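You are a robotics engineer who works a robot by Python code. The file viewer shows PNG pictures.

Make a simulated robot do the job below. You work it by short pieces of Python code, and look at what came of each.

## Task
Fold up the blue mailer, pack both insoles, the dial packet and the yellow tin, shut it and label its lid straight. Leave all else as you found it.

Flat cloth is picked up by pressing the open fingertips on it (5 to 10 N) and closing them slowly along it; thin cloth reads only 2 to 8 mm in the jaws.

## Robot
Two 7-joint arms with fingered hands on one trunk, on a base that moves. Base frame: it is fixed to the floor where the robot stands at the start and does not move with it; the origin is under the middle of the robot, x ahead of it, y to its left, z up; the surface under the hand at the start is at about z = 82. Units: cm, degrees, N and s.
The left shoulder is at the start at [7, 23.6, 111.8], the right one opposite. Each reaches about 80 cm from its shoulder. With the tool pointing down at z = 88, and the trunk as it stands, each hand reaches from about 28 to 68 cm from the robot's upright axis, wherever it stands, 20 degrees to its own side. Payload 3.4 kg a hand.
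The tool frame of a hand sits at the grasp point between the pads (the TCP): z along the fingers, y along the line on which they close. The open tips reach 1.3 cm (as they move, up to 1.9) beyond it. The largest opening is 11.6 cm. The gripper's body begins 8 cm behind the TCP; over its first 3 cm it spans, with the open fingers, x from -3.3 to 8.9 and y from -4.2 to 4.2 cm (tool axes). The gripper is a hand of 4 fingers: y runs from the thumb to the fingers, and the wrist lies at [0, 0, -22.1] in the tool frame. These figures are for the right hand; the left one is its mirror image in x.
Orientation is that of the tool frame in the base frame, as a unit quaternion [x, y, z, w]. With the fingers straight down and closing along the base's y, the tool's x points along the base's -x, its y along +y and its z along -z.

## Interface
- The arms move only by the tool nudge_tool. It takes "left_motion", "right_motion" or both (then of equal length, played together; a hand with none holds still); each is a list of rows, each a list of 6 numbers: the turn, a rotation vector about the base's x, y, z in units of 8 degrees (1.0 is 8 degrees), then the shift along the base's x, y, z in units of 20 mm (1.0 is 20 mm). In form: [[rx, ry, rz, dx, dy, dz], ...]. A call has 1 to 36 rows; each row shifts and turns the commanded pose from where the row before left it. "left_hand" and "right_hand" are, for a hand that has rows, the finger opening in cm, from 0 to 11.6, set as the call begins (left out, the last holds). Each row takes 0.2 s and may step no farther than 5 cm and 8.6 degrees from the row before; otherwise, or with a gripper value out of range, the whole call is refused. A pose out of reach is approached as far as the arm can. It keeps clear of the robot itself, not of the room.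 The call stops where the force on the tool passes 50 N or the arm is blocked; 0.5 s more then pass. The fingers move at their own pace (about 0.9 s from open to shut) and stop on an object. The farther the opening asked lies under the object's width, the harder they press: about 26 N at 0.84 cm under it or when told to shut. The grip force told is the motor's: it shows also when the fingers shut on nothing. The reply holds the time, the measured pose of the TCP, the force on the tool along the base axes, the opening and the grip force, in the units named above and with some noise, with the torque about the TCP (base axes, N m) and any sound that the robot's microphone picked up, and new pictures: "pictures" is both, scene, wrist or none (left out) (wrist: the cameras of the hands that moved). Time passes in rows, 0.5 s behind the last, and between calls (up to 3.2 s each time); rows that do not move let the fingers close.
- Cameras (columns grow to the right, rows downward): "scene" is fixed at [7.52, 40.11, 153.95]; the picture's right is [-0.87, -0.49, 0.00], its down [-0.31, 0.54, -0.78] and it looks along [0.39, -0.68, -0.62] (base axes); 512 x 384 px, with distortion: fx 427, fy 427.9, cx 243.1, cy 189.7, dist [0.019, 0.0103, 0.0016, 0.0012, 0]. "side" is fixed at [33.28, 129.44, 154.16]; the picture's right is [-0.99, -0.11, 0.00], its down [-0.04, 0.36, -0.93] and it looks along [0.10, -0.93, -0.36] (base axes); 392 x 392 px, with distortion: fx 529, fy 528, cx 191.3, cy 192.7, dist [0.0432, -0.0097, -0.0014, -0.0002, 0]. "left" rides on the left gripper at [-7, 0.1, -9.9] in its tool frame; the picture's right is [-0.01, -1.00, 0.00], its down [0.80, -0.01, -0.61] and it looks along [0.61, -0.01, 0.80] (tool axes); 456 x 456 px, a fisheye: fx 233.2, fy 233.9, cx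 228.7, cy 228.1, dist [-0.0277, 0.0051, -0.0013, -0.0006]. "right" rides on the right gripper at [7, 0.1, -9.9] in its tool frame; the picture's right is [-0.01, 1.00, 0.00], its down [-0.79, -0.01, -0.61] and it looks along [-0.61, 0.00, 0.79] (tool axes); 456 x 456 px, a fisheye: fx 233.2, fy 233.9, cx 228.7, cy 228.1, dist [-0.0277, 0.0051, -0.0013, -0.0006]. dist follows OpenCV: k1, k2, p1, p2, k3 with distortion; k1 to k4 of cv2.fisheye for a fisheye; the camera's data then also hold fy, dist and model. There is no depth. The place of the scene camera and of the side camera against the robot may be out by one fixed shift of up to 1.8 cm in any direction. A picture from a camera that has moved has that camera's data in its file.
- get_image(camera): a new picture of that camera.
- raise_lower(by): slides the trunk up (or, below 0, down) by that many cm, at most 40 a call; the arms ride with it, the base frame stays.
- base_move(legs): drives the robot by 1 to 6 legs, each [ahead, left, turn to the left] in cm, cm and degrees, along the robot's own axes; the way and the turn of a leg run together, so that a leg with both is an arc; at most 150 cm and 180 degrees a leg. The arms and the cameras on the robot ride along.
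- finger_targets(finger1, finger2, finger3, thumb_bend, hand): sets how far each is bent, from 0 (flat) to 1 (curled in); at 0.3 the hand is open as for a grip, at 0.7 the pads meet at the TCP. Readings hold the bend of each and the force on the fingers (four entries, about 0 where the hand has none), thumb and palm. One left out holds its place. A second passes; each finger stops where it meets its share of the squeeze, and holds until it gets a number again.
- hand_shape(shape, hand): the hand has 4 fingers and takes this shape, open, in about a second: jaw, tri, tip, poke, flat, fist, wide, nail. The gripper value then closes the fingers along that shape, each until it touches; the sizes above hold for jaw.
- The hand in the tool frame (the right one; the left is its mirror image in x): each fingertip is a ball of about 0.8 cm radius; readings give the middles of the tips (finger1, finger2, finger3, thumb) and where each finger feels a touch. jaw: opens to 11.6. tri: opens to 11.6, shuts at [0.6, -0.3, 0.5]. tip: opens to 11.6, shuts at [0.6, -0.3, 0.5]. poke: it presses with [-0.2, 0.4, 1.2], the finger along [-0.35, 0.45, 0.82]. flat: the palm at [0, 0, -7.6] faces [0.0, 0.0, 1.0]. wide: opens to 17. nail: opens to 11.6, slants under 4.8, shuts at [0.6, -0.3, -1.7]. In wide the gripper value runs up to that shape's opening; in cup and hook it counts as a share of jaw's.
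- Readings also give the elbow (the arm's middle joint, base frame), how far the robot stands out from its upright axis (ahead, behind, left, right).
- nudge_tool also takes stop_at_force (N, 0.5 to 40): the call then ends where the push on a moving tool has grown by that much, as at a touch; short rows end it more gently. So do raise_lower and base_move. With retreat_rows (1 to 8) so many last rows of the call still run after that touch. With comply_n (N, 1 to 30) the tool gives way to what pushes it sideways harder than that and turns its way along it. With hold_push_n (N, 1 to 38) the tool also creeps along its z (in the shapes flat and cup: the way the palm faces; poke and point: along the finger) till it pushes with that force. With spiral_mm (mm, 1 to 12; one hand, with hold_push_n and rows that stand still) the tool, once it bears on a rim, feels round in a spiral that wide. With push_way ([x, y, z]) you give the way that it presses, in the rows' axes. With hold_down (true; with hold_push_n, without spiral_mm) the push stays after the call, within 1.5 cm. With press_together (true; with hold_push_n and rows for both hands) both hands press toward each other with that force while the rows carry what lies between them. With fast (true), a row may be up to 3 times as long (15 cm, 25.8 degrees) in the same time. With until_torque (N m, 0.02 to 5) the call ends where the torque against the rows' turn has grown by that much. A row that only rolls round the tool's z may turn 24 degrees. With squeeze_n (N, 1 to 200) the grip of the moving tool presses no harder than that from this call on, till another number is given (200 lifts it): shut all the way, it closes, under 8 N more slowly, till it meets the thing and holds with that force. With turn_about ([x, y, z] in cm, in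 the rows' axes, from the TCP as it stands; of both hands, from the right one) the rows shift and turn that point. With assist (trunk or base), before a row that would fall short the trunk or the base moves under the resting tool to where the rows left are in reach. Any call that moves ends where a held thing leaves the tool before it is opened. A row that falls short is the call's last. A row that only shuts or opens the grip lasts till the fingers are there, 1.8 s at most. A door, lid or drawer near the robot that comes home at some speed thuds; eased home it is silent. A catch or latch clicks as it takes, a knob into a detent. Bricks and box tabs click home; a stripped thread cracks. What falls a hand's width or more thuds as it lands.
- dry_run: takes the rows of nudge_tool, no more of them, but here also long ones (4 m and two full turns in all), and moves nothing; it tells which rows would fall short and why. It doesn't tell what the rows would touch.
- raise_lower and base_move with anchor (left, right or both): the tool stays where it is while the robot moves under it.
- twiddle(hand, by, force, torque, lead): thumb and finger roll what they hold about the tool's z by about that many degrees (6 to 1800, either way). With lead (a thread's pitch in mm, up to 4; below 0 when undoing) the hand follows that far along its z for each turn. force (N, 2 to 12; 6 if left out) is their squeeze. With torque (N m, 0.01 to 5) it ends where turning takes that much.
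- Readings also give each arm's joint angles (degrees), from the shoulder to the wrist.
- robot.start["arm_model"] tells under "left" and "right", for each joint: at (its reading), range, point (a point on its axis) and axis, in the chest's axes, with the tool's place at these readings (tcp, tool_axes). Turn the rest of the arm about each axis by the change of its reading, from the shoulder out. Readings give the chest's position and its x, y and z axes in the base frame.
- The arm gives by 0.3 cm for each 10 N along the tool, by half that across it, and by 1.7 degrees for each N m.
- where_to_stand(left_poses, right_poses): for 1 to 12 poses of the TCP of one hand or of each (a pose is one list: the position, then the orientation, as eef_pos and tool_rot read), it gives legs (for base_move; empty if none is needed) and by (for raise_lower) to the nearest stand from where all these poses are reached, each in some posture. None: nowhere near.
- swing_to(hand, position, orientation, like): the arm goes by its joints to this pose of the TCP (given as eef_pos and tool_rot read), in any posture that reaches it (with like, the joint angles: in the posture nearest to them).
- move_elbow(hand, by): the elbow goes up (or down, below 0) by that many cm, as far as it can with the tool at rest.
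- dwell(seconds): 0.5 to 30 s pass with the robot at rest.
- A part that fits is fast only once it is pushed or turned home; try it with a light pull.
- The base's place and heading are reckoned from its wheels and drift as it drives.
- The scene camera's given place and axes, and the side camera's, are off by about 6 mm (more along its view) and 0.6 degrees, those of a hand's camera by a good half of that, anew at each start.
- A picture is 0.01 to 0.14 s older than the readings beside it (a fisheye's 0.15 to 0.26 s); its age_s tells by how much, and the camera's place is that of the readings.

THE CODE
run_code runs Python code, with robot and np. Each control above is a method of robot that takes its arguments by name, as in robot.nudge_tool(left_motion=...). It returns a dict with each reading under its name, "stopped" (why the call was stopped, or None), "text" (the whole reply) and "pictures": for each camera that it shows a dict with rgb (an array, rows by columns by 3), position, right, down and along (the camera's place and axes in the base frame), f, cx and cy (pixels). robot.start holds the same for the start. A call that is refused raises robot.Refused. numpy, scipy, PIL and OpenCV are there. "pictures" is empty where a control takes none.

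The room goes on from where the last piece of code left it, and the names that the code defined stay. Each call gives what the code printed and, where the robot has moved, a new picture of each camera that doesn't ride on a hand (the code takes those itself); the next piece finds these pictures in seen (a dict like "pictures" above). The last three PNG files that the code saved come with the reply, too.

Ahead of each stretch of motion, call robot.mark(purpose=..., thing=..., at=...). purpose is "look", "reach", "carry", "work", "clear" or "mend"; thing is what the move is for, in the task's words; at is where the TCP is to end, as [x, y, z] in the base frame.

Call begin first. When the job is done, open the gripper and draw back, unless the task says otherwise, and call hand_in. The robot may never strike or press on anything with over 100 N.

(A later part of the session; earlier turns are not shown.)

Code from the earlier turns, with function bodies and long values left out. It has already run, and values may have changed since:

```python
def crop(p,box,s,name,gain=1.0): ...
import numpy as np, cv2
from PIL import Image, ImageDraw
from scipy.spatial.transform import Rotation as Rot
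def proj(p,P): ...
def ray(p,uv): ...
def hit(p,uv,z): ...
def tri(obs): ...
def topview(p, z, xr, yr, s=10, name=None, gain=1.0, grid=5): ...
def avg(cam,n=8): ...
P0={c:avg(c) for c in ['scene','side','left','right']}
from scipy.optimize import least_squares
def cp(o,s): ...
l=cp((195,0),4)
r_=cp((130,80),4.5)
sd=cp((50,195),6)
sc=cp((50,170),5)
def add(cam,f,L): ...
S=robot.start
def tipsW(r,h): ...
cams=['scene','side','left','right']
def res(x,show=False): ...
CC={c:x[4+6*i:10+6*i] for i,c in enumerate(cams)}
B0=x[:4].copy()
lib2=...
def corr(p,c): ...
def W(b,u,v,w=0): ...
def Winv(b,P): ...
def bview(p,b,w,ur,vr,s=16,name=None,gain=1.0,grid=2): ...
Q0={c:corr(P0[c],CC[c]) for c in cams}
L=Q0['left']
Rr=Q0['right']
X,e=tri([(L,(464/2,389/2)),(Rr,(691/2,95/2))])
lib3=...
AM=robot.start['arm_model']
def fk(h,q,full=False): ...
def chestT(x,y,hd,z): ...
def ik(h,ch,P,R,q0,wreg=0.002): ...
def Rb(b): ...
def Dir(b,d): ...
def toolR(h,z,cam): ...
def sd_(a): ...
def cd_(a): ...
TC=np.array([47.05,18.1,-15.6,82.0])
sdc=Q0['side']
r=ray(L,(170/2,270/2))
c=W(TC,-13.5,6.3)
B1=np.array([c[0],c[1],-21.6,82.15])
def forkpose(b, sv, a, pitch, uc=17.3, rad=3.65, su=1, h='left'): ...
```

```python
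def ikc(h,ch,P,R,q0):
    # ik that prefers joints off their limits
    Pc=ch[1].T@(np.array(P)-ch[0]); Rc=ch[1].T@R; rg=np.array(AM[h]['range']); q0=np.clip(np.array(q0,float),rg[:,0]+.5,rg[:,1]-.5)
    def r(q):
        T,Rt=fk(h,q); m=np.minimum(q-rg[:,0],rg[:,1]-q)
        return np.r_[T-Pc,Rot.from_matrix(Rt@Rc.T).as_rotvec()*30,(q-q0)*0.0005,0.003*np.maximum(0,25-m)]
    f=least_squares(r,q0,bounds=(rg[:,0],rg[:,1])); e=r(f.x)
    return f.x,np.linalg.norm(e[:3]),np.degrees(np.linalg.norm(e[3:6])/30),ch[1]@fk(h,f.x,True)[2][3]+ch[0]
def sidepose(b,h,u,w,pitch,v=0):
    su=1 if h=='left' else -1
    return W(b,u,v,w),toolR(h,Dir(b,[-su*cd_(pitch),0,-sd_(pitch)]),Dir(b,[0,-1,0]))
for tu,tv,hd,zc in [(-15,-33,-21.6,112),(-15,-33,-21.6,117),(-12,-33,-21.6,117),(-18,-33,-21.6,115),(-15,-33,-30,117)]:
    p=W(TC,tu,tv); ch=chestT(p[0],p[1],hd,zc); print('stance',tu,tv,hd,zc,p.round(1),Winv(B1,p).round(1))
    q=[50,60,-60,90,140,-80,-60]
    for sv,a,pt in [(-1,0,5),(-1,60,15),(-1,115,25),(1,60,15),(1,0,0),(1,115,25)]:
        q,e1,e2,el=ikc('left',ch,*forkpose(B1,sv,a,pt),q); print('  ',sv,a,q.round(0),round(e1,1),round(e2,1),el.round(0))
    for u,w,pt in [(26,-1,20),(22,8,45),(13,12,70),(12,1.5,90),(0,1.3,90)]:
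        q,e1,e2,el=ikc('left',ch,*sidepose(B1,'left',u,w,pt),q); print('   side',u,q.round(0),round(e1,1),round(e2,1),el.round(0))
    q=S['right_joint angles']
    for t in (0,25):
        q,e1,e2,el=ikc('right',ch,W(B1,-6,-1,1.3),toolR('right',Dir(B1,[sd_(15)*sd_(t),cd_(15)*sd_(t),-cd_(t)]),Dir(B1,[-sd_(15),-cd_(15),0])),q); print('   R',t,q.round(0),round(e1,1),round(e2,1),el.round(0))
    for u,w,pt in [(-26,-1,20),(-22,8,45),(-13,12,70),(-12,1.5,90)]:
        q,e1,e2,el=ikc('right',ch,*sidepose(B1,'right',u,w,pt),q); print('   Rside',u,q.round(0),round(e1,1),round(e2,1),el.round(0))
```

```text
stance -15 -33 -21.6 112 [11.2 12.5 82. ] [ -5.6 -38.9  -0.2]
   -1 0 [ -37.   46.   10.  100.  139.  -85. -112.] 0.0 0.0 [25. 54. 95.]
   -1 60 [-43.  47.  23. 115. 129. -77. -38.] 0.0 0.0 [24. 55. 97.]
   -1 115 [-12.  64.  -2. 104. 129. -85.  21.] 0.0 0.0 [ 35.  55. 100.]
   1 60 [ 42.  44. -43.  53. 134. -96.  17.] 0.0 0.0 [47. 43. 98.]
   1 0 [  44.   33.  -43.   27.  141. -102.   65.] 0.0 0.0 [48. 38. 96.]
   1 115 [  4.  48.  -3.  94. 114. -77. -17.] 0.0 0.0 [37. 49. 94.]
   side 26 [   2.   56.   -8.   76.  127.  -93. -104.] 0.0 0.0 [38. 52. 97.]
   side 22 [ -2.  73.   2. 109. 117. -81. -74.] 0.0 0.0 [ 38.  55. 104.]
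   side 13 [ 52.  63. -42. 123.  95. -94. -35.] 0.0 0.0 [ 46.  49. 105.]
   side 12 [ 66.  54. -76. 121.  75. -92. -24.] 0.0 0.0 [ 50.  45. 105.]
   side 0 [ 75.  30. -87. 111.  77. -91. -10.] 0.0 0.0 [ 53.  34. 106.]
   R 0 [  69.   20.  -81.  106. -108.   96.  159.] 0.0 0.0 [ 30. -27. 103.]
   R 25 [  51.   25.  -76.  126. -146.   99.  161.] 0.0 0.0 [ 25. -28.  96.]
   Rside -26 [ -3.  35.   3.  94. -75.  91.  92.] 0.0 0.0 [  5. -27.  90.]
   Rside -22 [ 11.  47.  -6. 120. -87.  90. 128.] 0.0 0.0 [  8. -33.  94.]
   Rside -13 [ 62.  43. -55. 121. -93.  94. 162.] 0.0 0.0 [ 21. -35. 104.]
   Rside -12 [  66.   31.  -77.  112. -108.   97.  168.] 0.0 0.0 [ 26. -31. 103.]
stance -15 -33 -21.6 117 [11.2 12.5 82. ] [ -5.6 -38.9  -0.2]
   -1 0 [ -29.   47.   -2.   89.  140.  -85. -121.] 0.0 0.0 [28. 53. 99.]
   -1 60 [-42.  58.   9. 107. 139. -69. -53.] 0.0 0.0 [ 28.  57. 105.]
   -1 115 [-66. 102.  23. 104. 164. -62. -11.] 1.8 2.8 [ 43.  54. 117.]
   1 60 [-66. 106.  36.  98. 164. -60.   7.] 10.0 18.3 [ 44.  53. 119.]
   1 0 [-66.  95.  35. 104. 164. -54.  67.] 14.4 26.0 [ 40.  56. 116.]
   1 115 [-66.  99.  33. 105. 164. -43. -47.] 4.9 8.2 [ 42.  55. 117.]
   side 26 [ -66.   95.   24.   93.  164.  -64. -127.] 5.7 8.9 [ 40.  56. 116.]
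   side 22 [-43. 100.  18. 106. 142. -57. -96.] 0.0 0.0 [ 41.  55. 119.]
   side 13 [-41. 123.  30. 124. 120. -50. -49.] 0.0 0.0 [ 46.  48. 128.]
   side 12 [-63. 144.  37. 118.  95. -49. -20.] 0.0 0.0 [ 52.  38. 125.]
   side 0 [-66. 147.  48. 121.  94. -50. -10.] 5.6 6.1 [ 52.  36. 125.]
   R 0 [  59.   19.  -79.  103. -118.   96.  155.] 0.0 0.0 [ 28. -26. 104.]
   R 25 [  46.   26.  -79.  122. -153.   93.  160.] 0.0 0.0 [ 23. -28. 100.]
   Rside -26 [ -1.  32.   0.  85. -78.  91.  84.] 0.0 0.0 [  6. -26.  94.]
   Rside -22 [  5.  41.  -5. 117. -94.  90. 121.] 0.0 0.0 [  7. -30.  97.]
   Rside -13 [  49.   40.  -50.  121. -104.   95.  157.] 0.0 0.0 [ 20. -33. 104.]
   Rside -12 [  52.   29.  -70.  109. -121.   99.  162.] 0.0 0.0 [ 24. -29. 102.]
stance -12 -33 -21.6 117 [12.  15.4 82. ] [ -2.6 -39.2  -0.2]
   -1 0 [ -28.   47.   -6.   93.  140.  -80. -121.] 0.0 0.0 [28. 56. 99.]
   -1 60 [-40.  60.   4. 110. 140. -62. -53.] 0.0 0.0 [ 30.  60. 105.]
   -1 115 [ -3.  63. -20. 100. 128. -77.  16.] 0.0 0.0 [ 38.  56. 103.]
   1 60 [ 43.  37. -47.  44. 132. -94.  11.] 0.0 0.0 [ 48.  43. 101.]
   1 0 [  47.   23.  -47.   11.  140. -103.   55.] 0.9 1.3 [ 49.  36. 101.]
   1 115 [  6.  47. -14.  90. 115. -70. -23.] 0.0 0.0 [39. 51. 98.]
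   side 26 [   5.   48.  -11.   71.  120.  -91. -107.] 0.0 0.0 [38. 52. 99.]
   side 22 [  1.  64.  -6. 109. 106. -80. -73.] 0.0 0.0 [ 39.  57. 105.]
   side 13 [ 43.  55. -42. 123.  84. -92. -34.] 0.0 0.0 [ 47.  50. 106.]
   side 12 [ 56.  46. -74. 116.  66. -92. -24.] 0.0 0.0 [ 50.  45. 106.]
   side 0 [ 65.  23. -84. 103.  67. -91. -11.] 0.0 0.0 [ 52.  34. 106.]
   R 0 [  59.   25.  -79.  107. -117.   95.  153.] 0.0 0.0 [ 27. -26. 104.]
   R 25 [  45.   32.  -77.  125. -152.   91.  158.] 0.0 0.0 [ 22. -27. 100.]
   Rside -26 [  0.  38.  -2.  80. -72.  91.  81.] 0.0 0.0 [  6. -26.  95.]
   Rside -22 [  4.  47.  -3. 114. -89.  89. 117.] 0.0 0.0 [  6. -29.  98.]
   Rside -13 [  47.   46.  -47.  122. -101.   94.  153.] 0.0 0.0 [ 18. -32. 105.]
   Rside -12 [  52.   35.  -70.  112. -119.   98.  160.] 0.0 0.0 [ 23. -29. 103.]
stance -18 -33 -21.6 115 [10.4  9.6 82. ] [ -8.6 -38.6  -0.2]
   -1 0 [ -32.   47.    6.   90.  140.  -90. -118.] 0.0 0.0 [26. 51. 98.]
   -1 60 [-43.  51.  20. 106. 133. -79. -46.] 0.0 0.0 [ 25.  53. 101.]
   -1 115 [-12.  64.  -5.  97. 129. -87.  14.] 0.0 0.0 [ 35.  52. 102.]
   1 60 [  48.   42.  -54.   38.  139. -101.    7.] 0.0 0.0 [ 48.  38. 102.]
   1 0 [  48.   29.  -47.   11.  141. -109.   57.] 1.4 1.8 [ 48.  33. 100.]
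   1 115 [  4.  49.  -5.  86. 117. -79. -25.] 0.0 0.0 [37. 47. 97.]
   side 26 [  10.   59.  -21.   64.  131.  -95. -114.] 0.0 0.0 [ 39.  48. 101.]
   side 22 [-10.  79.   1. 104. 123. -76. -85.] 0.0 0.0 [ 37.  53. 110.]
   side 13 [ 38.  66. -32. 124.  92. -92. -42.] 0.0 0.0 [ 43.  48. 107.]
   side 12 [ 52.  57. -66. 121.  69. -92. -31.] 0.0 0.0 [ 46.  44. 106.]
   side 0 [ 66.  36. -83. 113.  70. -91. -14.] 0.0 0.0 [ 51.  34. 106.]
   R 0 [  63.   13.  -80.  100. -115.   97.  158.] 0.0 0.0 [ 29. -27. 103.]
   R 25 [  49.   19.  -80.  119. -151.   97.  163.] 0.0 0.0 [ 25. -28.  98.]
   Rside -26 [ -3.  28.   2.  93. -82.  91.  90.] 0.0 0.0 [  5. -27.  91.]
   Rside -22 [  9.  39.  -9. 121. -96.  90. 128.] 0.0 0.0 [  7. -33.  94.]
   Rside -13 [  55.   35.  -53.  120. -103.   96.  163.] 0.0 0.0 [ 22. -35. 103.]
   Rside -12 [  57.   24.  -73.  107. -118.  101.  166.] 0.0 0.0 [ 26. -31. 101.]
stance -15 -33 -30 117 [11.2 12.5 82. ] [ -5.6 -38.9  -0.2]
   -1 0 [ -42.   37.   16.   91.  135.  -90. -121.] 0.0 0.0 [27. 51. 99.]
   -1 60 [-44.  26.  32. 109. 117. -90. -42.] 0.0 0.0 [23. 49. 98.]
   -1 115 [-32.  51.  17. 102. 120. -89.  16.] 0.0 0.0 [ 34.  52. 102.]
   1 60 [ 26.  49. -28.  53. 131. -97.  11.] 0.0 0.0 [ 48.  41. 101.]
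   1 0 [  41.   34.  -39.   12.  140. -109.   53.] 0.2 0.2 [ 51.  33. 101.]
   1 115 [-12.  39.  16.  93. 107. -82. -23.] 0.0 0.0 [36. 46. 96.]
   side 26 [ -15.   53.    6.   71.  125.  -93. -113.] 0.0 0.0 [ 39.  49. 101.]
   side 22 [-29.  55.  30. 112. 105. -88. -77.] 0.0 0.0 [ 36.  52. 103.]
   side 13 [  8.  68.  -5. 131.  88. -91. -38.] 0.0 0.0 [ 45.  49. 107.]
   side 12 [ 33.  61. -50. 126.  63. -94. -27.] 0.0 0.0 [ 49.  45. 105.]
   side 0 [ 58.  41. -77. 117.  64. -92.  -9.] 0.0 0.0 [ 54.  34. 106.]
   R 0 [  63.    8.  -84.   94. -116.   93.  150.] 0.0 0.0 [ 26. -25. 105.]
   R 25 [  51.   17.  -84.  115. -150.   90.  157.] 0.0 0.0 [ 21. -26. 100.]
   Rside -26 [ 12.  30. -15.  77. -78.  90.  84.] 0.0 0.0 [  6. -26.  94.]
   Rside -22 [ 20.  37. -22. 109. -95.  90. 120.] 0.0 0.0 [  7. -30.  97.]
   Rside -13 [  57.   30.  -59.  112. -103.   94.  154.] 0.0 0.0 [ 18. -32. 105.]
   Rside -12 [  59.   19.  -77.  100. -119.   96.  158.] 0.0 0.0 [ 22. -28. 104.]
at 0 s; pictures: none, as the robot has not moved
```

```python
lib4=r'''
from scipy.interpolate import PchipInterpolator, CubicSpline
from scipy.spatial.transform import RotationSpline, Slerp
ST={'r':robot.start}; LOG=[]
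def pose(h): r=ST['r']; return np.array(r[h+'_eef_pos'],float),Rot.from_quat(r[h+'_tool_rot']).as_matrix()
def tips(h):
    P,R=pose(h); return P+np.array(ST['r'][h+'_fingertips'])@R.T
def keep(r,show=('left','right')):
    ST['r']=r; LOG.append({k:v for k,v in r.items() if k!='pictures'})
    print('t',r['clock'],'stopped:',r['stopped'])
    known=('left_','right_','clock','trunk','robot x','stands','chest')
    for ln in r['text'].split('\n'):
        if not ln.startswith(known): print('  |',ln)
    for h in show:
        print(' ',h,'P',r[h+'_eef_pos'],'F',r[h+'_force'],'T',r[h+'_wrist_torque'],'gap',r[h+'_finger_gap'],'grip',r[h+'_grasp_force'],'ff',r[h+'_finger forces'],'q',r[h+'_joint angles'])
        for k in r:
            if k.startswith(h+'_') and ('touch' in k or 'mean' in k): print('   ',k,r[k])
    return r
def dense(wps,smooth=True,n=400):
    Ps=np.array([w[0] for w in wps],float); Rs=Rot.from_matrix(np.array([w[1] for w in wps]))
    d=np.array([np.hypot(np.linalg.norm(Ps[i+1]-Ps[i]),(Rs[i+1]*Rs[i].inv()).magnitude()*12)+1e-4 for i in range(len(Ps)-1)])
    t=np.r_[0,np.cumsum(d)]; s=np.linspace(0,t[-1],n)
    if smooth and len(wps)>2: P=PchipInterpolator(t,Ps)(s)
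    else: P=np.stack([np.interp(s,t,Ps[:,k]) for k in range(3)],1)
    return P,Slerp(t,Rs)(np.clip(s,0,t[-1]))
def sample(wps,v=3.0,w=6.5,n=None,ease=True,smooth=True):
    P,R=dense(wps,smooth)
    c=np.maximum(np.linalg.norm(np.diff(P,axis=0),axis=1)/v,np.degrees((R[1:]*R[:-1].inv()).magnitude())/w)+1e-9
    C=np.r_[0,np.cumsum(c)]
    if n is None: n=max(1,int(np.ceil(C[-1]+(1.0 if ease and C[-1]>2 else 0))))
    wt=np.ones(n)
    if ease and n>=4: wt[0]=wt[-1]=0.5
    s=np.r_[0,np.cumsum(wt)]/wt.sum()*C[-1]; idx=np.interp(s,C,np.arange(len(C)))
    Pi=np.stack([np.interp(idx,np.arange(len(C)),P[:,k]) for k in range(3)],1)
    Ri=Slerp(np.arange(len(C)),R)(np.clip(idx,0,len(C)-1))
    return Pi,Ri
def torows(Pi,Ri):
    return np.c_[np.degrees((Ri[1:]*Ri[:-1].inv()).as_rotvec())/8,np.diff(Pi,axis=0)/2].tolist()
def rows(h,wps,start=None,**k):
    return torows(*sample([start or pose(h)]+list(wps),**k))
Z=[[0.]*6]
def pad(a,b):
    n=max(len(a),len(b)); return a+Z*(n-len(a)),b+Z*(n-len(b))
def go(left=None,right=None,**k):
    if left is not None and right is not None: left,right=pad(left,right)
    if left is not None: k['left_motion']=left
    if right is not None: k['right_motion']=right
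    return keep(robot.nudge_tool(**k))
def dry(left=None,right=None):
    k={}
    if left is not None and right is not None: left,right=pad(left,right)
    if left is not None: k['left_motion']=left
    if right is not None: k['right_motion']=right
    r=robot.dry_run(**k); print('dry',[len(v) for v in k.values()],r['text']); return r
def mark(p,t,at): robot.mark(purpose=p,thing=t,at=[round(float(a),1) for a in at])
def snap(cam,n=4): return corr(avg(cam,n),CC[cam])
def save(p,name,s=2,gain=None,box=None):
    g=gain or 1.0; rgb=p['rgb']; box=box or (0,0,rgb.shape[1],rgb.shape[0]); return crop(p,box,s,name,g)
'''
open('lib.py','a').write(lib4); exec(lib4)
def holdR(b,t=0,yaw=15): return toolR('right',Dir(b,[sd_(yaw)*sd_(t),cd_(yaw)*sd_(t),-cd_(t)]),Dir(b,[-sd_(yaw),-cd_(yaw),0]))
tg=(W(B0,-6,0,2.5),holdR(B0))
rw=rows('right',[(W(B0,-8,-2,7),holdR(B0)),tg],v=3)
rd=rows('right',[(W(B0,-6,0,1.4),holdR(B0)),(W(B1,-6,0,1.4),holdR(B1))],start=tg,v=1.2)
dry(right=rw+rd)
```

```text
dry [24] every row is in reach
right fingertips at the last pose, as now bent (base frame): [[46.0, 4.7, 83.0], [49.8, 4.3, 83.0], [48.3, -8.8, 83.0], [44.5, -8.4, 83.0]]
at 0 s; pictures: scene, side
```

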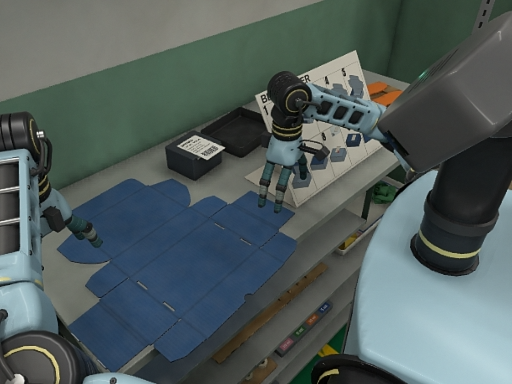

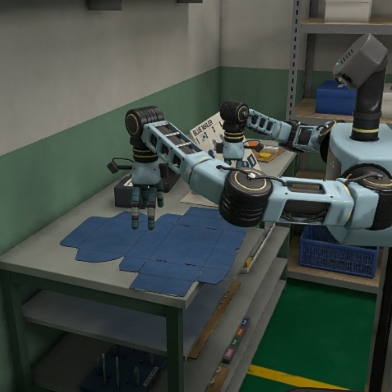

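```python
mark('reach','blue mailer',tg[0])
r=go(right=rw,right_hand=8.0)
print(tips('right').round(2), r['right_fingertips'], r['right_bend'], r['chest position'])
P1={c:snap(c,8) for c in ['scene','right']}
crop(P1['scene'],(240,40,420,220),5,'a.png',1.15)
save(P1['right'],'b.png',2,2.0)
```

```text
t 2.8 stopped: None
  | right joints allow a turn about the tool's z of: [40.0, -310.0]
  left P [56.16, 14.19, 103.48] F [0.3, 0.1, 0.3] T [-0.03, -0.01, 0.01] gap 11.56 grip 0.0 ff [0.1, 0.0, 0.1, 0.1, 0.1, 0.0] q [95.6, 22.9, -72.5, 65.9, -93.4, 110.1, -46.8]
  right P [48.76, -17.65, 84.58] F [-0.2, -0.3, 0.2] T [0.0, 0.02, -0.01] gap 7.93 grip 0.1 ff [0.1, 0.0, 0.0, 0.0, 0.0, 0.0] q [66.2, 41.9, -69.1, 98.5, -106.8, 96.5, 137.6]
[[ 46.51 -13.09  84.14]
 [ 50.22 -12.7   84.16]
 [ 51.07 -22.29  84.16]
 [ 47.25 -22.54  84.06]] [[1.87, 4.73, 0.45], [-1.86, 4.81, 0.43], [-1.92, -4.81, 0.41], [1.91, -4.75, 0.51]] [0.43, 0.43, 0.43, 0.42] [0.35, -0.05, 112.03]
at 3 s; pictures: scene, side, a.png, b.png
```

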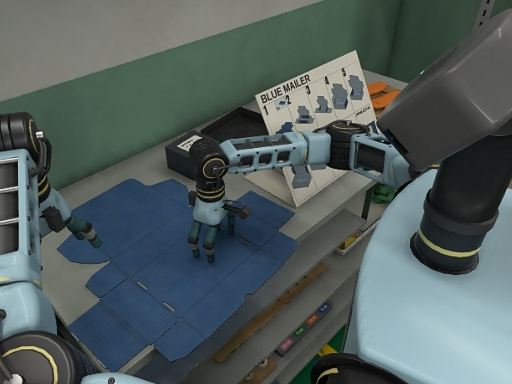

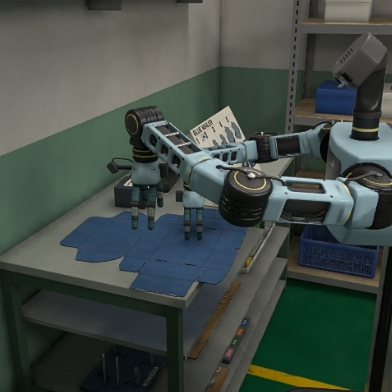

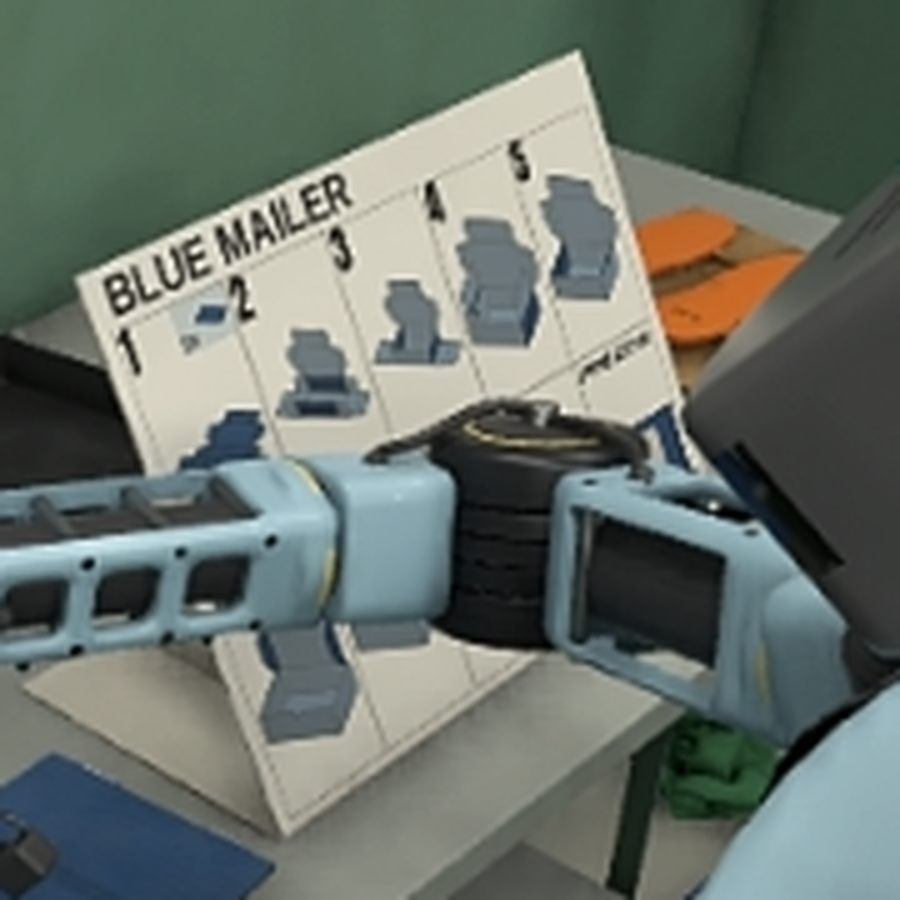

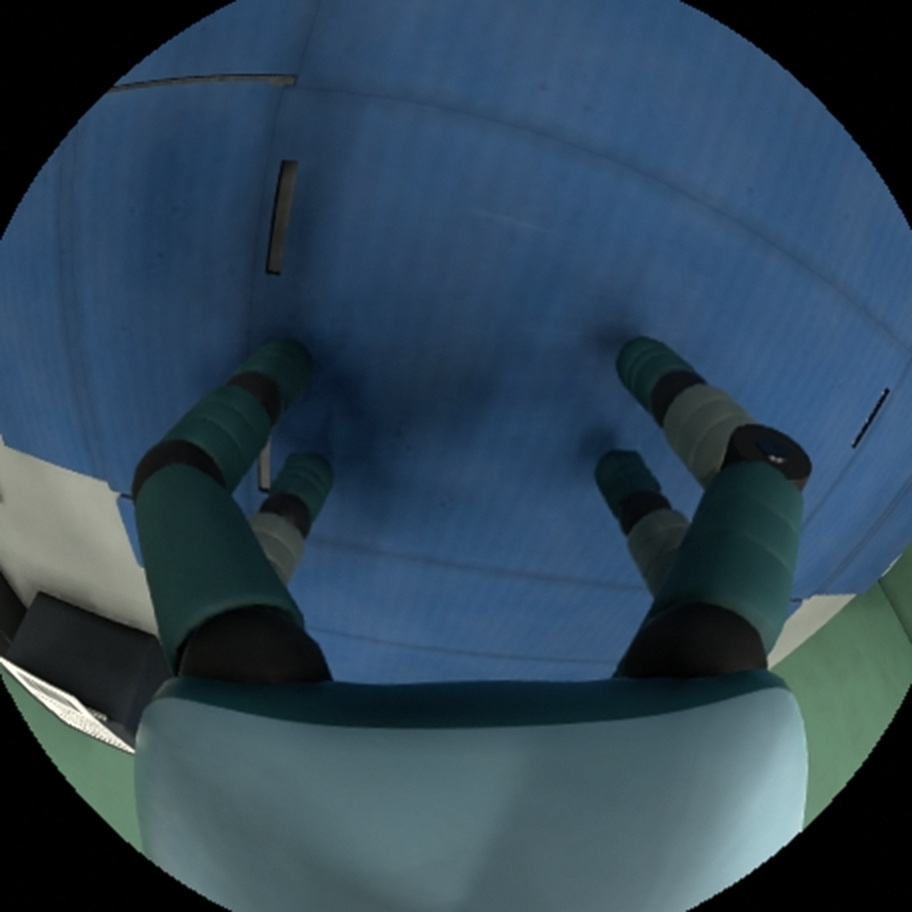

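```python
def toolcam(h,p=None):
    s=1 if h=='right' else -1
    q=dict(P0[h]); R0=Rot.from_quat(S[h+'_tool_rot']).as_matrix(); c=corr(P0[h],CC[h]*0)
    for k in ('right','down','along'): q[k]=R0.T@c[k]
    q['position']=R0.T@(c['position']-np.array(S[h+'_eef_pos'])); return q
tc=toolcam('right'); print(tc['position'],tc['along'])
def onx(uv,x,tc=tc): r=ray(tc,(uv[0]/2-.5,uv[1]/2-.5)); return (tc['position']+r*(x-tc['position'][0])/r[0]).round(2)
print('open: tip',onx((700,365),1.9),onx((226,368),1.9),'dj',onx((712,388),1.9),'kn',onx((758,462),1.9),onx((186,468),1.9),'base',onx((692,670),1.9),onx((250,670),1.9))
print('8: tip',onx((642,362),1.9),onx((286,364),1.9),'dj',onx((680,398),1.9),onx((255,396),1.9),'kn',onx((764,466),1.9),onx((178,474),1.9))
print(proj(tc,np.array([[1.87,4.73,.45],[1.91,-4.75,.5],[-1.9,4.8,.45],[-1.9,-4.8,.45]]))*2+1)
bview(P1['right'],B0,0,(-24,14),(-12,14),28,'a.png',2.0)
crop(P1['scene'],(180,130,260,275),7,'b.png',1.4)
```

```text
[ 6.93954612  0.23387955 -9.85      ] [-0.60628839 -0.00641259  0.7952    ]
open: tip [1.9  6.95 0.92] [ 1.9  -6.33  0.94] dj [ 1.9   6.66 -0.41] kn [ 1.9   6.32 -3.48] [ 1.9  -5.25 -3.53] base [ 1.9   3.09 -7.63] [ 1.9  -2.4  -7.55]
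8: tip [1.9  5.08 0.88] [ 1.9  -4.42  0.9 ] dj [ 1.9   5.43 -1.  ] [ 1.9  -4.69 -0.77] kn [ 1.9   6.41 -3.61] [ 1.9  -5.36 -3.72]
[[635.05469236 369.74131465]
 [269.91700986 371.31541327]
 [612.5813614  482.08962808]
 [296.43043419 484.22922173]]
at 3 s; pictures: a.png, b.png
```

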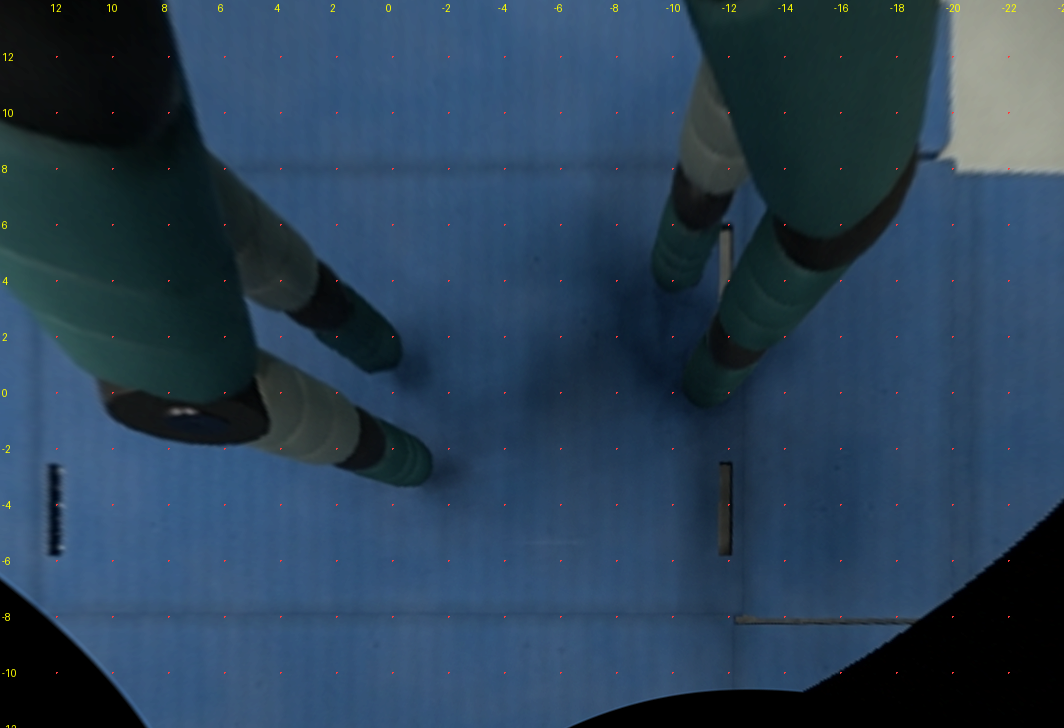

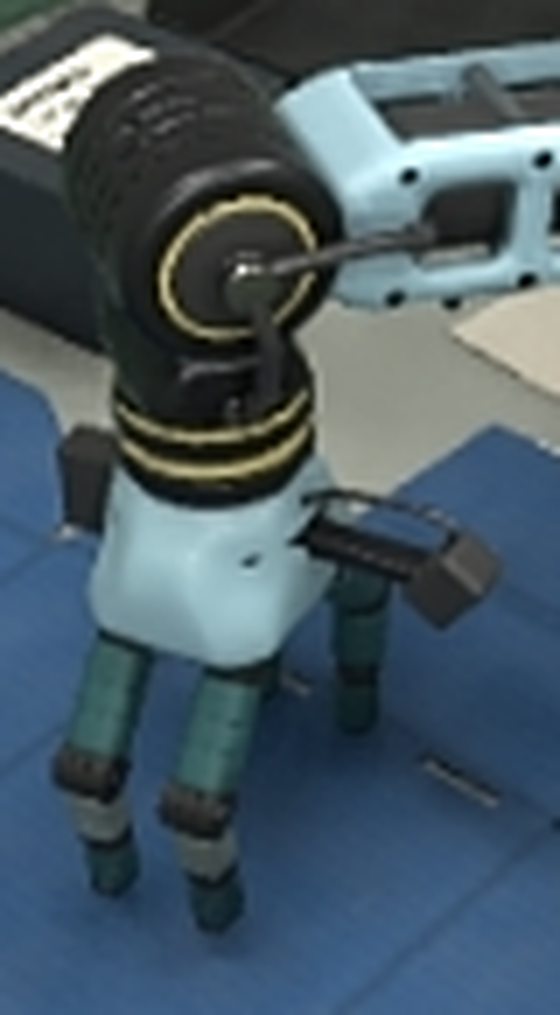

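```python
mark('reach','blue mailer',W(B0,-6,0,1.2))
r=go(right=Z*8,hold_push_n=8,hold_down=True)
print(tips('right').round(2))
if r['right_force'][2]>5:
    P,R=pose('right'); tgt=W(B1,-6,0,0); tgt[2]=P[2]
    mark('carry','blue mailer',tgt)
    r=go(right=rows('right',[(tgt,holdR(B1))],v=1.1),hold_push_n=8,hold_down=True)
    print(tips('right').round(2))
P2={c:snap(c,6) for c in cams}
bview(P2['scene'],B1,0,(-40,32),(-18,44),14,'a.png',1.6)
bview(P2['left'],B1,0,(-20,32),(-18,30),18,'b.png',1.1)
```

```text
t 4.5 stopped: None
  | right joints allow a turn about the tool's z of: [40.0, -310.0]
  left P [56.12, 14.32, 103.47] F [0.3, 0.1, -0.1] T [0.0, -0.02, -0.01] gap 11.56 grip 0.1 ff [0.0, 0.0, 0.0, 0.0, 0.0, 0.0] q [95.6, 22.8, -72.5, 65.7, -93.5, 110.0, -47.0]
    left_mean force [0.14, -0.05, -0.14]
  right P [48.62, -17.56, 83.56] F [0.3, 0.0, 9.6] T [-0.14, 0.1, -0.03] gap 7.88 grip 0.1 ff [1.4, 1.4, 0.8, 0.0, 5.3, 0.1] q [65.4, 41.8, -69.7, 97.9, -107.7, 95.5, 137.4]
    right_mean force [0.12, 0.11, 3.29]
    right_touch [[1.91, 5.34, 1.28], [-1.84, 5.32, 1.13], [-1.76, -5.19, 1.18], [1.87, -5.3, 1.21]]
[[ 46.38 -12.99  83.11]
 [ 50.09 -12.62  83.13]
 [ 50.92 -22.2   83.15]
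 [ 47.1  -22.45  83.05]]
t 8.3 stopped: None
  | right joints allow a turn about the tool's z of: [10.0, -330.0]
  left P [56.25, 14.18, 103.47] F [-0.4, 1.0, 0.0] T [0.02, 0.02, -0.02] gap 11.56 grip 0.1 ff [0.0, 0.0, 0.0, 0.0, 0.0, 0.0] q [95.6, 22.8, -72.5, 65.7, -93.5, 110.1, -46.9]
  right P [47.48, -2.33, 83.55] F [0.2, -5.0, 10.3] T [0.16, 0.13, 0.07] gap 8.05 grip 0.1 ff [7.2, 0.0, 0.0, 0.0, 2.9, 0.0] q [67.4, 16.3, -72.9, 86.7, -112.4, 98.5, 161.9]
    right_touch [[1.83, 5.29, 1.25], None, None, [1.77, -5.25, 1.28]]
[[46.1   2.68 83.07]
 [49.86  2.25 83.12]
 [48.86 -7.32 83.14]
 [45.06 -6.84 83.04]]
at 8 s; pictures: scene, side, a.png, b.png
```

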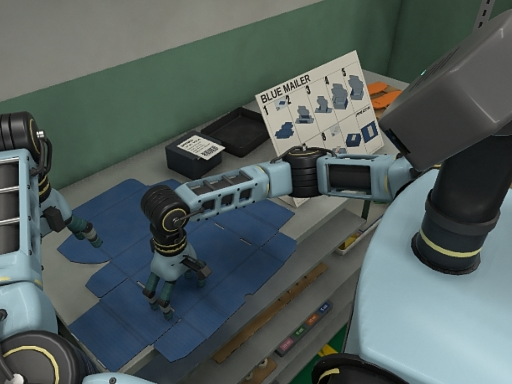

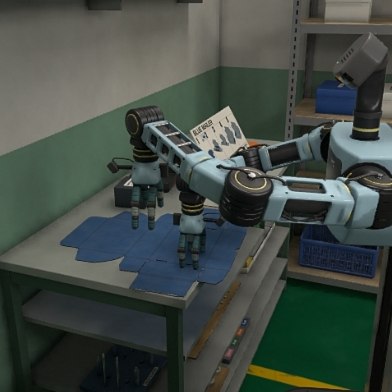

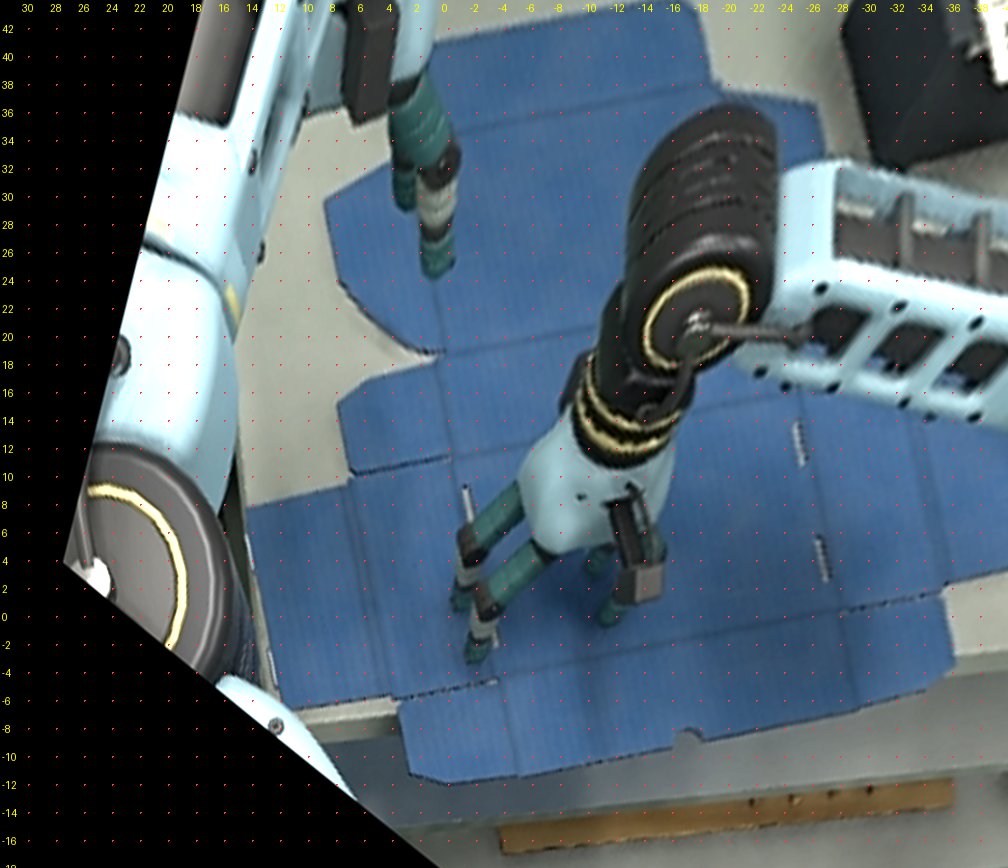

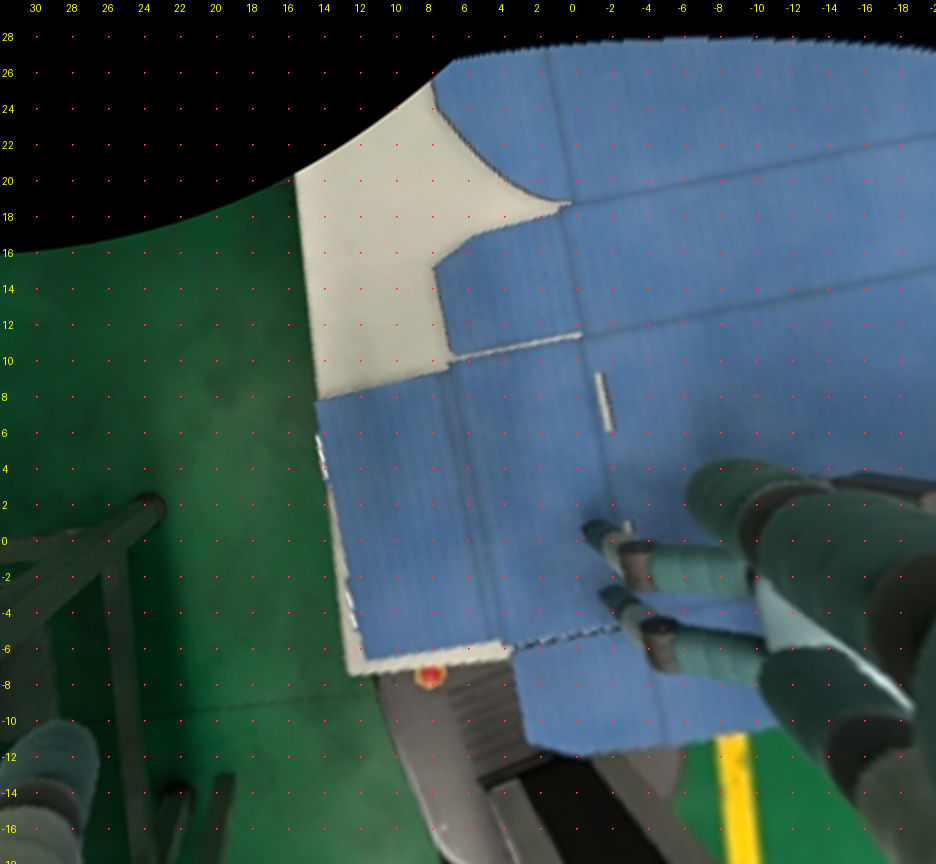

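```python
def chest():
    r=ST['r']; return np.array(r['chest position']),np.array(r['chest axes']).T
def fp(b,sv,a,pitch,uc=16.35,rad=4.25,back=0,h='left',n=0):
    su=1 if h=='left' else -1
    er=np.array([0,sv*cd_(a),sd_(a)]); eu=np.array([su,0,0.]); en=np.array([0,-sv*sd_(a),cd_(a)])
    z=-(eu*cd_(pitch)+er*sd_(pitch)); P=np.array([su*uc,sv*8,0.0])+rad*er-(0.5+back)*z+n*en
    return W(b,*P),toolR(h,Dir(b,z),Dir(b,er))
ch=chest(); qn=np.array(ST['r']['left_joint angles'])
for pt in (30,45):
  q=[-30,45,10,95,140,-70,-110]
  for nm,ps in [('pre',fp(B0,-1,0,pt,back=6)),('B0',fp(B0,-1,0,pt)),('B1',fp(B1,-1,0,pt))]:
    q,e1,e2,el=ikc('left',ch,*ps,q); print(pt,nm,ps[0].round(1),q.round(0),round(e1,1),round(e2,1),el.round(0))
def swingsim(h,q0,q1,n=12):
    ch=chest()
    for s in np.linspace(0,1,n):
        T,Rt,pts=fk(h,q0+(q1-q0)*s,True); print('  ',(ch[1]@T+ch[0]).round(0),'wrist',(ch[1]@pts[5]+ch[0]).round(0),'elbow',(ch[1]@pts[3]+ch[0]).round(0))
ps=fp(B0,-1,0,45,back=6); ps=(ps[0]+[0,0,6],ps[1])
q1,e1,e2,el=ikc('left',ch,*ps,[-30,45,10,95,140,-70,-110]); print(ps[0],q1.round(0),e1,e2); swingsim('left',qn,q1)
```

```text
30 pre [38.4 12.4 82.1] [ -20.   37.   -8.  106.  129.  -55. -103.] 0.0 0.0 [ 2. 40. 90.]
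30 B0 [40.4  6.8 82.1] [-12.  32. -17. 105. 123. -49. -99.] 0.0 0.0 [ 5. 37. 88.]
30 B1 [44.  23.6 82.2] [   6.   41.  -11.   72.  134.  -86. -104.] 0.0 0.0 [12. 41. 92.]
45 pre [36.9 11.6 82.1] [ -34.   31.   -5.  117.  128.  -39. -109.] 0.0 0.0 [-4. 38. 91.]
45 B0 [40.3  6.7 82.1] [ -23.   29.  -15.  114.  121.  -32. -104.] 0.0 0.0 [ 0. 36. 89.]
45 B1 [43.9 23.6 82.2] [ -10.   42.   -2.   87.  138.  -68. -105.] 0.0 0.0 [ 6. 42. 91.]
[36.90530239 11.64301228 88.12270667] [ -38.   40.   -1.  129.  129.  -31. -101.] 0.00024061016606215935 0.00038716497385684543
   [ 56.  14. 104.] wrist [ 56.  14. 126.] elbow [ 33.  32. 116.]
   [ 51.   4. 100.] wrist [ 56.  14. 119.] elbow [ 33.  33. 110.]
   [ 46.  -2. 103.] wrist [ 55.  15. 113.] elbow [ 32.  33. 105.]
   [ 44.  -4. 109.] wrist [ 53.  16. 107.] elbow [ 30.  34. 101.]
   [ 47.  -1. 113.] wrist [ 51.  18. 103.] elbow [27. 35. 97.]
   [ 52.   4. 114.] wrist [48. 19. 98.] elbow [23. 36. 93.]
   [ 56.  10. 110.] wrist [45. 21. 95.] elbow [19. 37. 91.]
   [ 58.  14. 102.] wrist [41. 23. 92.] elbow [14. 38. 89.]
   [56. 16. 94.] wrist [37. 25. 90.] elbow [ 9. 39. 89.]
   [51. 15. 88.] wrist [32. 27. 88.] elbow [ 5. 39. 90.]
   [44. 13. 86.] wrist [28. 29. 88.] elbow [ 0. 40. 91.]
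   [37. 12. 88.] wrist [24. 30. 88.] elbow [-4. 41. 94.]
at 8 s; pictures: none, as the robot has not moved
```

```python
def ep(b,sv,a,e=0,pitch=65,tau=0,d=4.2,rad=4.3,back=0,n=0,h='left',camout=False):
    # pinch pose on an ear: wall angle a, ear angle e
    su=1 if h=='left' else -1
    er=np.array([0,sv*cd_(a),sd_(a)]); eu=np.array([su,0,0.]); en=np.array([0,-sv*sd_(a),cd_(a)])
    ed=eu*cd_(e)+en*sd_(e); en2=-eu*sd_(e)+en*cd_(e)
    zin=-(ed*cd_(pitch)+er*sd_(pitch)); z=zin*cd_(tau)-en2*sd_(tau)
    cam=ed*sd_(pitch)-er*cd_(pitch)
    if camout: cam=-cam
    P=np.array([su*12.35,sv*8,0.0])+rad*er+d*ed-(0.5+back)*z+n*en2
    return W(b,*P),toolR(h,Dir(b,z),Dir(b,cam))
ch=chest()
for pt in (55,70):
  q=qn.copy()
  for nm,ps in [('mid',(np.array([38,22,95.]),ep(B0,-1,0,pitch=pt,tau=45)[1])),('pre',ep(B0,-1,0,pitch=pt,back=4.5)),('B0',ep(B0,-1,0,pitch=pt)),('B1',ep(B1,-1,0,pitch=pt)),('60',ep(B1,-1,60,pitch=pt)),('115',ep(B1,-1,115,pitch=pt)),('e60',ep(B1,-1,90,60,pitch=pt)),('e115',ep(B1,-1,90,115,pitch=pt))]:
    q,e1,e2,el=ikc('left',ch,*ps,q); print(pt,nm,ps[0].round(1),q.round(0),round(e1,1),round(e2,1),el.round(0))
  pre=ep(B0,-1,0,pitch=pt,back=5)
  a=rows('left',[(np.array([40,17,93.]),ep(B0,-1,0,pitch=pt,tau=40)[1]),pre,ep(B0,-1,0,pitch=pt)],v=4,w=8)
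  b=rows('left',[ep(B1,-1,0,pitch=pt)],start=ep(B0,-1,0,pitch=pt),v=5,ease=False)
  c=rows('left',[ep(B1,-1,k,pitch=pt) for k in (30,60,90,115)],start=ep(B1,-1,0,pitch=pt),v=5,w=16,ease=False)
  dry(left=a+b+c)
```

```text
55 mid [38. 22. 95.] [ 78. 105. -82. 144. -84.  41. -10.] 0.9 1.2 [  3.  51. 113.]
55 pre [37.1 10.1 82.1] [  33.   69.  -99.  121. -104.  -44.  -35.] 0.0 0.0 [ 14.  48. 101.]
55 B0 [40.2  6.9 82.1] [ 35.  61. -95. 118. -97. -40. -40.] 0.0 0.0 [16. 46. 99.]
55 B1 [43.9 23.7 82.2] [  60.   75. -114.   96. -140.  -55.   19.] 0.0 0.0 [ 15.  49. 106.]
55 60 [46.1 22.9 86.2] [ 104.   57. -147.   94. -164.  -35.   97.] 7.2 14.4 [ 23.  46. 114.]
55 115 [50.1 21.3 86.4] [  76.   12. -147.    2. -164. -115.  167.] 3.3 25.6 [ 33.  28. 103.]
55 e60 [51.  18.5 86.9] [  78.    6. -147.    2. -164. -115.  113.] 5.7 42.1 [ 33.  25. 104.]
55 e115 [49.7 14.6 86.9] [ 170.  -23. -147.  124. -164.  -47.   68.] 22.1 24.3 [ 14.  12. 136.]
dry [28] left hand would fall short: row 9, 10, 11, 12, 13, 14, 15, 22, 23, 24, 25, 26, 27, 28 (row 9: joint 4 at its end (1 is at the shoulder); short by 1.2 cm and 5.0 degrees; another posture of the arm reaches the last pose; with assist the robot looks for a place from which the rows are in reach)
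left fingertips at the last pose, as now bent (base frame): [[44.2, 25.0, 87.9], [43.9, 21.8, 89.8], [55.1, 17.4, 84.2], [55.3, 20.6, 82.3]]
70 mid [38. 22. 95.] [ 82. 100. -85. 144. -99.  45.  15.] 3.4 4.4 [  5.  51. 113.]
70 pre [36.3  9.  82.1] [ 23.  61. -95. 125. -87. -57. -59.] 0.0 0.0 [13. 46. 98.]
70 B0 [40.2  6.8 82.1] [ 27.  55. -92. 121. -80. -53. -62.] 0.0 0.0 [15. 44. 96.]
70 B1 [43.8 23.7 82.2] [  40.   79.  -96.  107. -121.  -48.   -2.] 0.0 0.0 [ 12.  50. 106.]
70 60 [46.  22.8 86.3] [ 67.  80. -80. 119. -85.  48.   5.] 0.0 0.0 [ 14.  50. 110.]
70 115 [50.1 21.2 86.5] [  96.   26. -119.   52.  -49.   97.    3.] 0.0 0.0 [ 33.  33. 113.]
70 e60 [50.9 18.5 86.9] [  99.   27. -114.   65.  -61.   90.  -49.] 0.0 0.0 [ 32.  34. 115.]
70 e115 [49.6 14.7 86.9] [ 103.   17. -119.   72.  -69.   91.  -88.] 0.0 0.0 [ 34.  29. 117.]
dry [29] left hand would fall short: row 9, 10, 11, 12, 13, 14, 15, 16, 17, 18, 19, 20, 21, 22, 26, 27, 28, 29 (row 9: joint 4 at its end (1 is at the shoulder); short by 1.4 cm and 6.0 degrees; another posture of the arm reaches the last pose; with assist the robot looks for a place from which the rows are in reach)
left fingertips at the last pose, as now bent (base frame): [[44.4, 25.1, 88.2], [43.7, 21.6, 89.4], [54.8, 17.2, 83.8], [55.6, 20.7, 82.7]]
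at 8 s; pictures: scene, side
```

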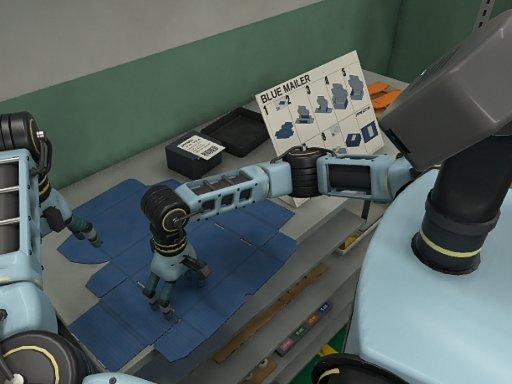

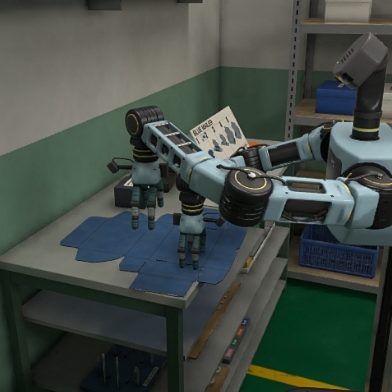

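```python
def hp(h,hd,pitch,roll):
    # tool pointing at heading hd, pitch down; camera up turned CCW (seen from behind) by roll
    z=np.array([cd_(hd)*cd_(pitch),sd_(hd)*cd_(pitch),-sd_(pitch)]); up=np.array([cd_(hd)*sd_(pitch),sd_(hd)*sd_(pitch),cd_(pitch)]); lf=np.cross(up,z)
    return toolR(h,z,up*cd_(roll)+lf*sd_(roll))
ch=chest()
for mid in [(np.array([48,19,98.]),hp('left',-50,18,45)),(np.array([47,17,96.]),hp('left',-55,15,60))]:
    a=rows('left',[mid],v=3,w=7.5); dry(left=a)
    qm,e1,e2,el=ikc('left',ch,*mid,[80,80,-85,120,-70,30,-40]); print(qm.round(0),e1,e2,el)
    pre=ep(B0,-1,0,pitch=40,back=7,camout=True); pre=(pre[0]+[0,0,5],pre[1])
    q1,e1,e2,el=ikc('left',ch,*pre,[-20,40,-10,115,129,-40,-100]); print(pre[0].round(1),q1.round(0),e1,e2); swingsim('left',qm,q1,9)
```

```text
dry [11] every row is in reach
left fingertips at the last pose, as now bent (base frame): [[52.0, 23.4, 94.6], [49.5, 22.3, 92.1], [44.2, 14.1, 101.0], [46.8, 15.2, 103.6]]
[  78.   91.  -93.  128.  -38.   13. -109.] 0.00021868207952109448 0.0005504862069753401 [  9.3379534   51.06395937 111.47781523]
[36.9 13.  87.1] [ -35.   40.    1.  124.  131.  -40. -101.] 0.00011259256433916106 0.00015298407021968854
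   [48. 19. 98.] wrist [ 34.  35. 105.] elbow [  9.  51. 111.]
   [49. 15. 98.] wrist [ 35.  32. 103.] elbow [ 12.  51. 110.]
   [50. 13. 97.] wrist [ 36.  29. 101.] elbow [ 14.  50. 108.]
   [50. 11. 94.] wrist [35. 27. 99.] elbow [ 15.  49. 104.]
   [49. 10. 91.] wrist [35. 26. 97.] elbow [ 14.  48. 101.]
   [46.  9. 87.] wrist [34. 26. 95.] elbow [11. 46. 97.]
   [43.  8. 85.] wrist [32. 27. 92.] elbow [ 8. 45. 95.]
   [39.  9. 86.] wrist [30. 29. 90.] elbow [ 3. 43. 93.]
   [37. 13. 87.] wrist [26. 32. 87.] elbow [-3. 41. 93.]
dry [12] every row is in reach
left fingertips at the last pose, as now bent (base frame): [[50.4, 20.6, 91.2], [47.4, 19.1, 89.4], [43.7, 12.9, 100.5], [46.7, 14.4, 102.3]]
[  63.   88.  -83.  126.  -12.   15. -125.] 0.00026178493580850234 0.0007945919292269088 [ 10.62061503  50.89515661 110.65390829]
[36.9 13.  87.1] [ -35.   40.    1.  124.  131.  -40. -101.] 0.00011259256433916106 0.00015298407021968854
   [47. 17. 96.] wrist [ 35.  35. 102.] elbow [ 11.  51. 111.]
   [48. 14. 96.] wrist [ 35.  32. 100.] elbow [ 13.  50. 109.]
   [49. 13. 94.] wrist [35. 29. 99.] elbow [ 14.  50. 106.]
   [49. 11. 92.] wrist [35. 27. 97.] elbow [ 14.  49. 103.]
   [48. 10. 89.] wrist [34. 26. 95.] elbow [12. 47. 99.]
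   [45.  9. 86.] wrist [33. 26. 93.] elbow [10. 46. 96.]
   [42.  9. 85.] wrist [31. 27. 91.] elbow [ 6. 45. 94.]
   [39. 10. 86.] wrist [29. 29. 89.] elbow [ 2. 43. 93.]
   [37. 13. 87.] wrist [26. 32. 87.] elbow [-3. 41. 93.]
at 8 s; pictures: scene, side
```

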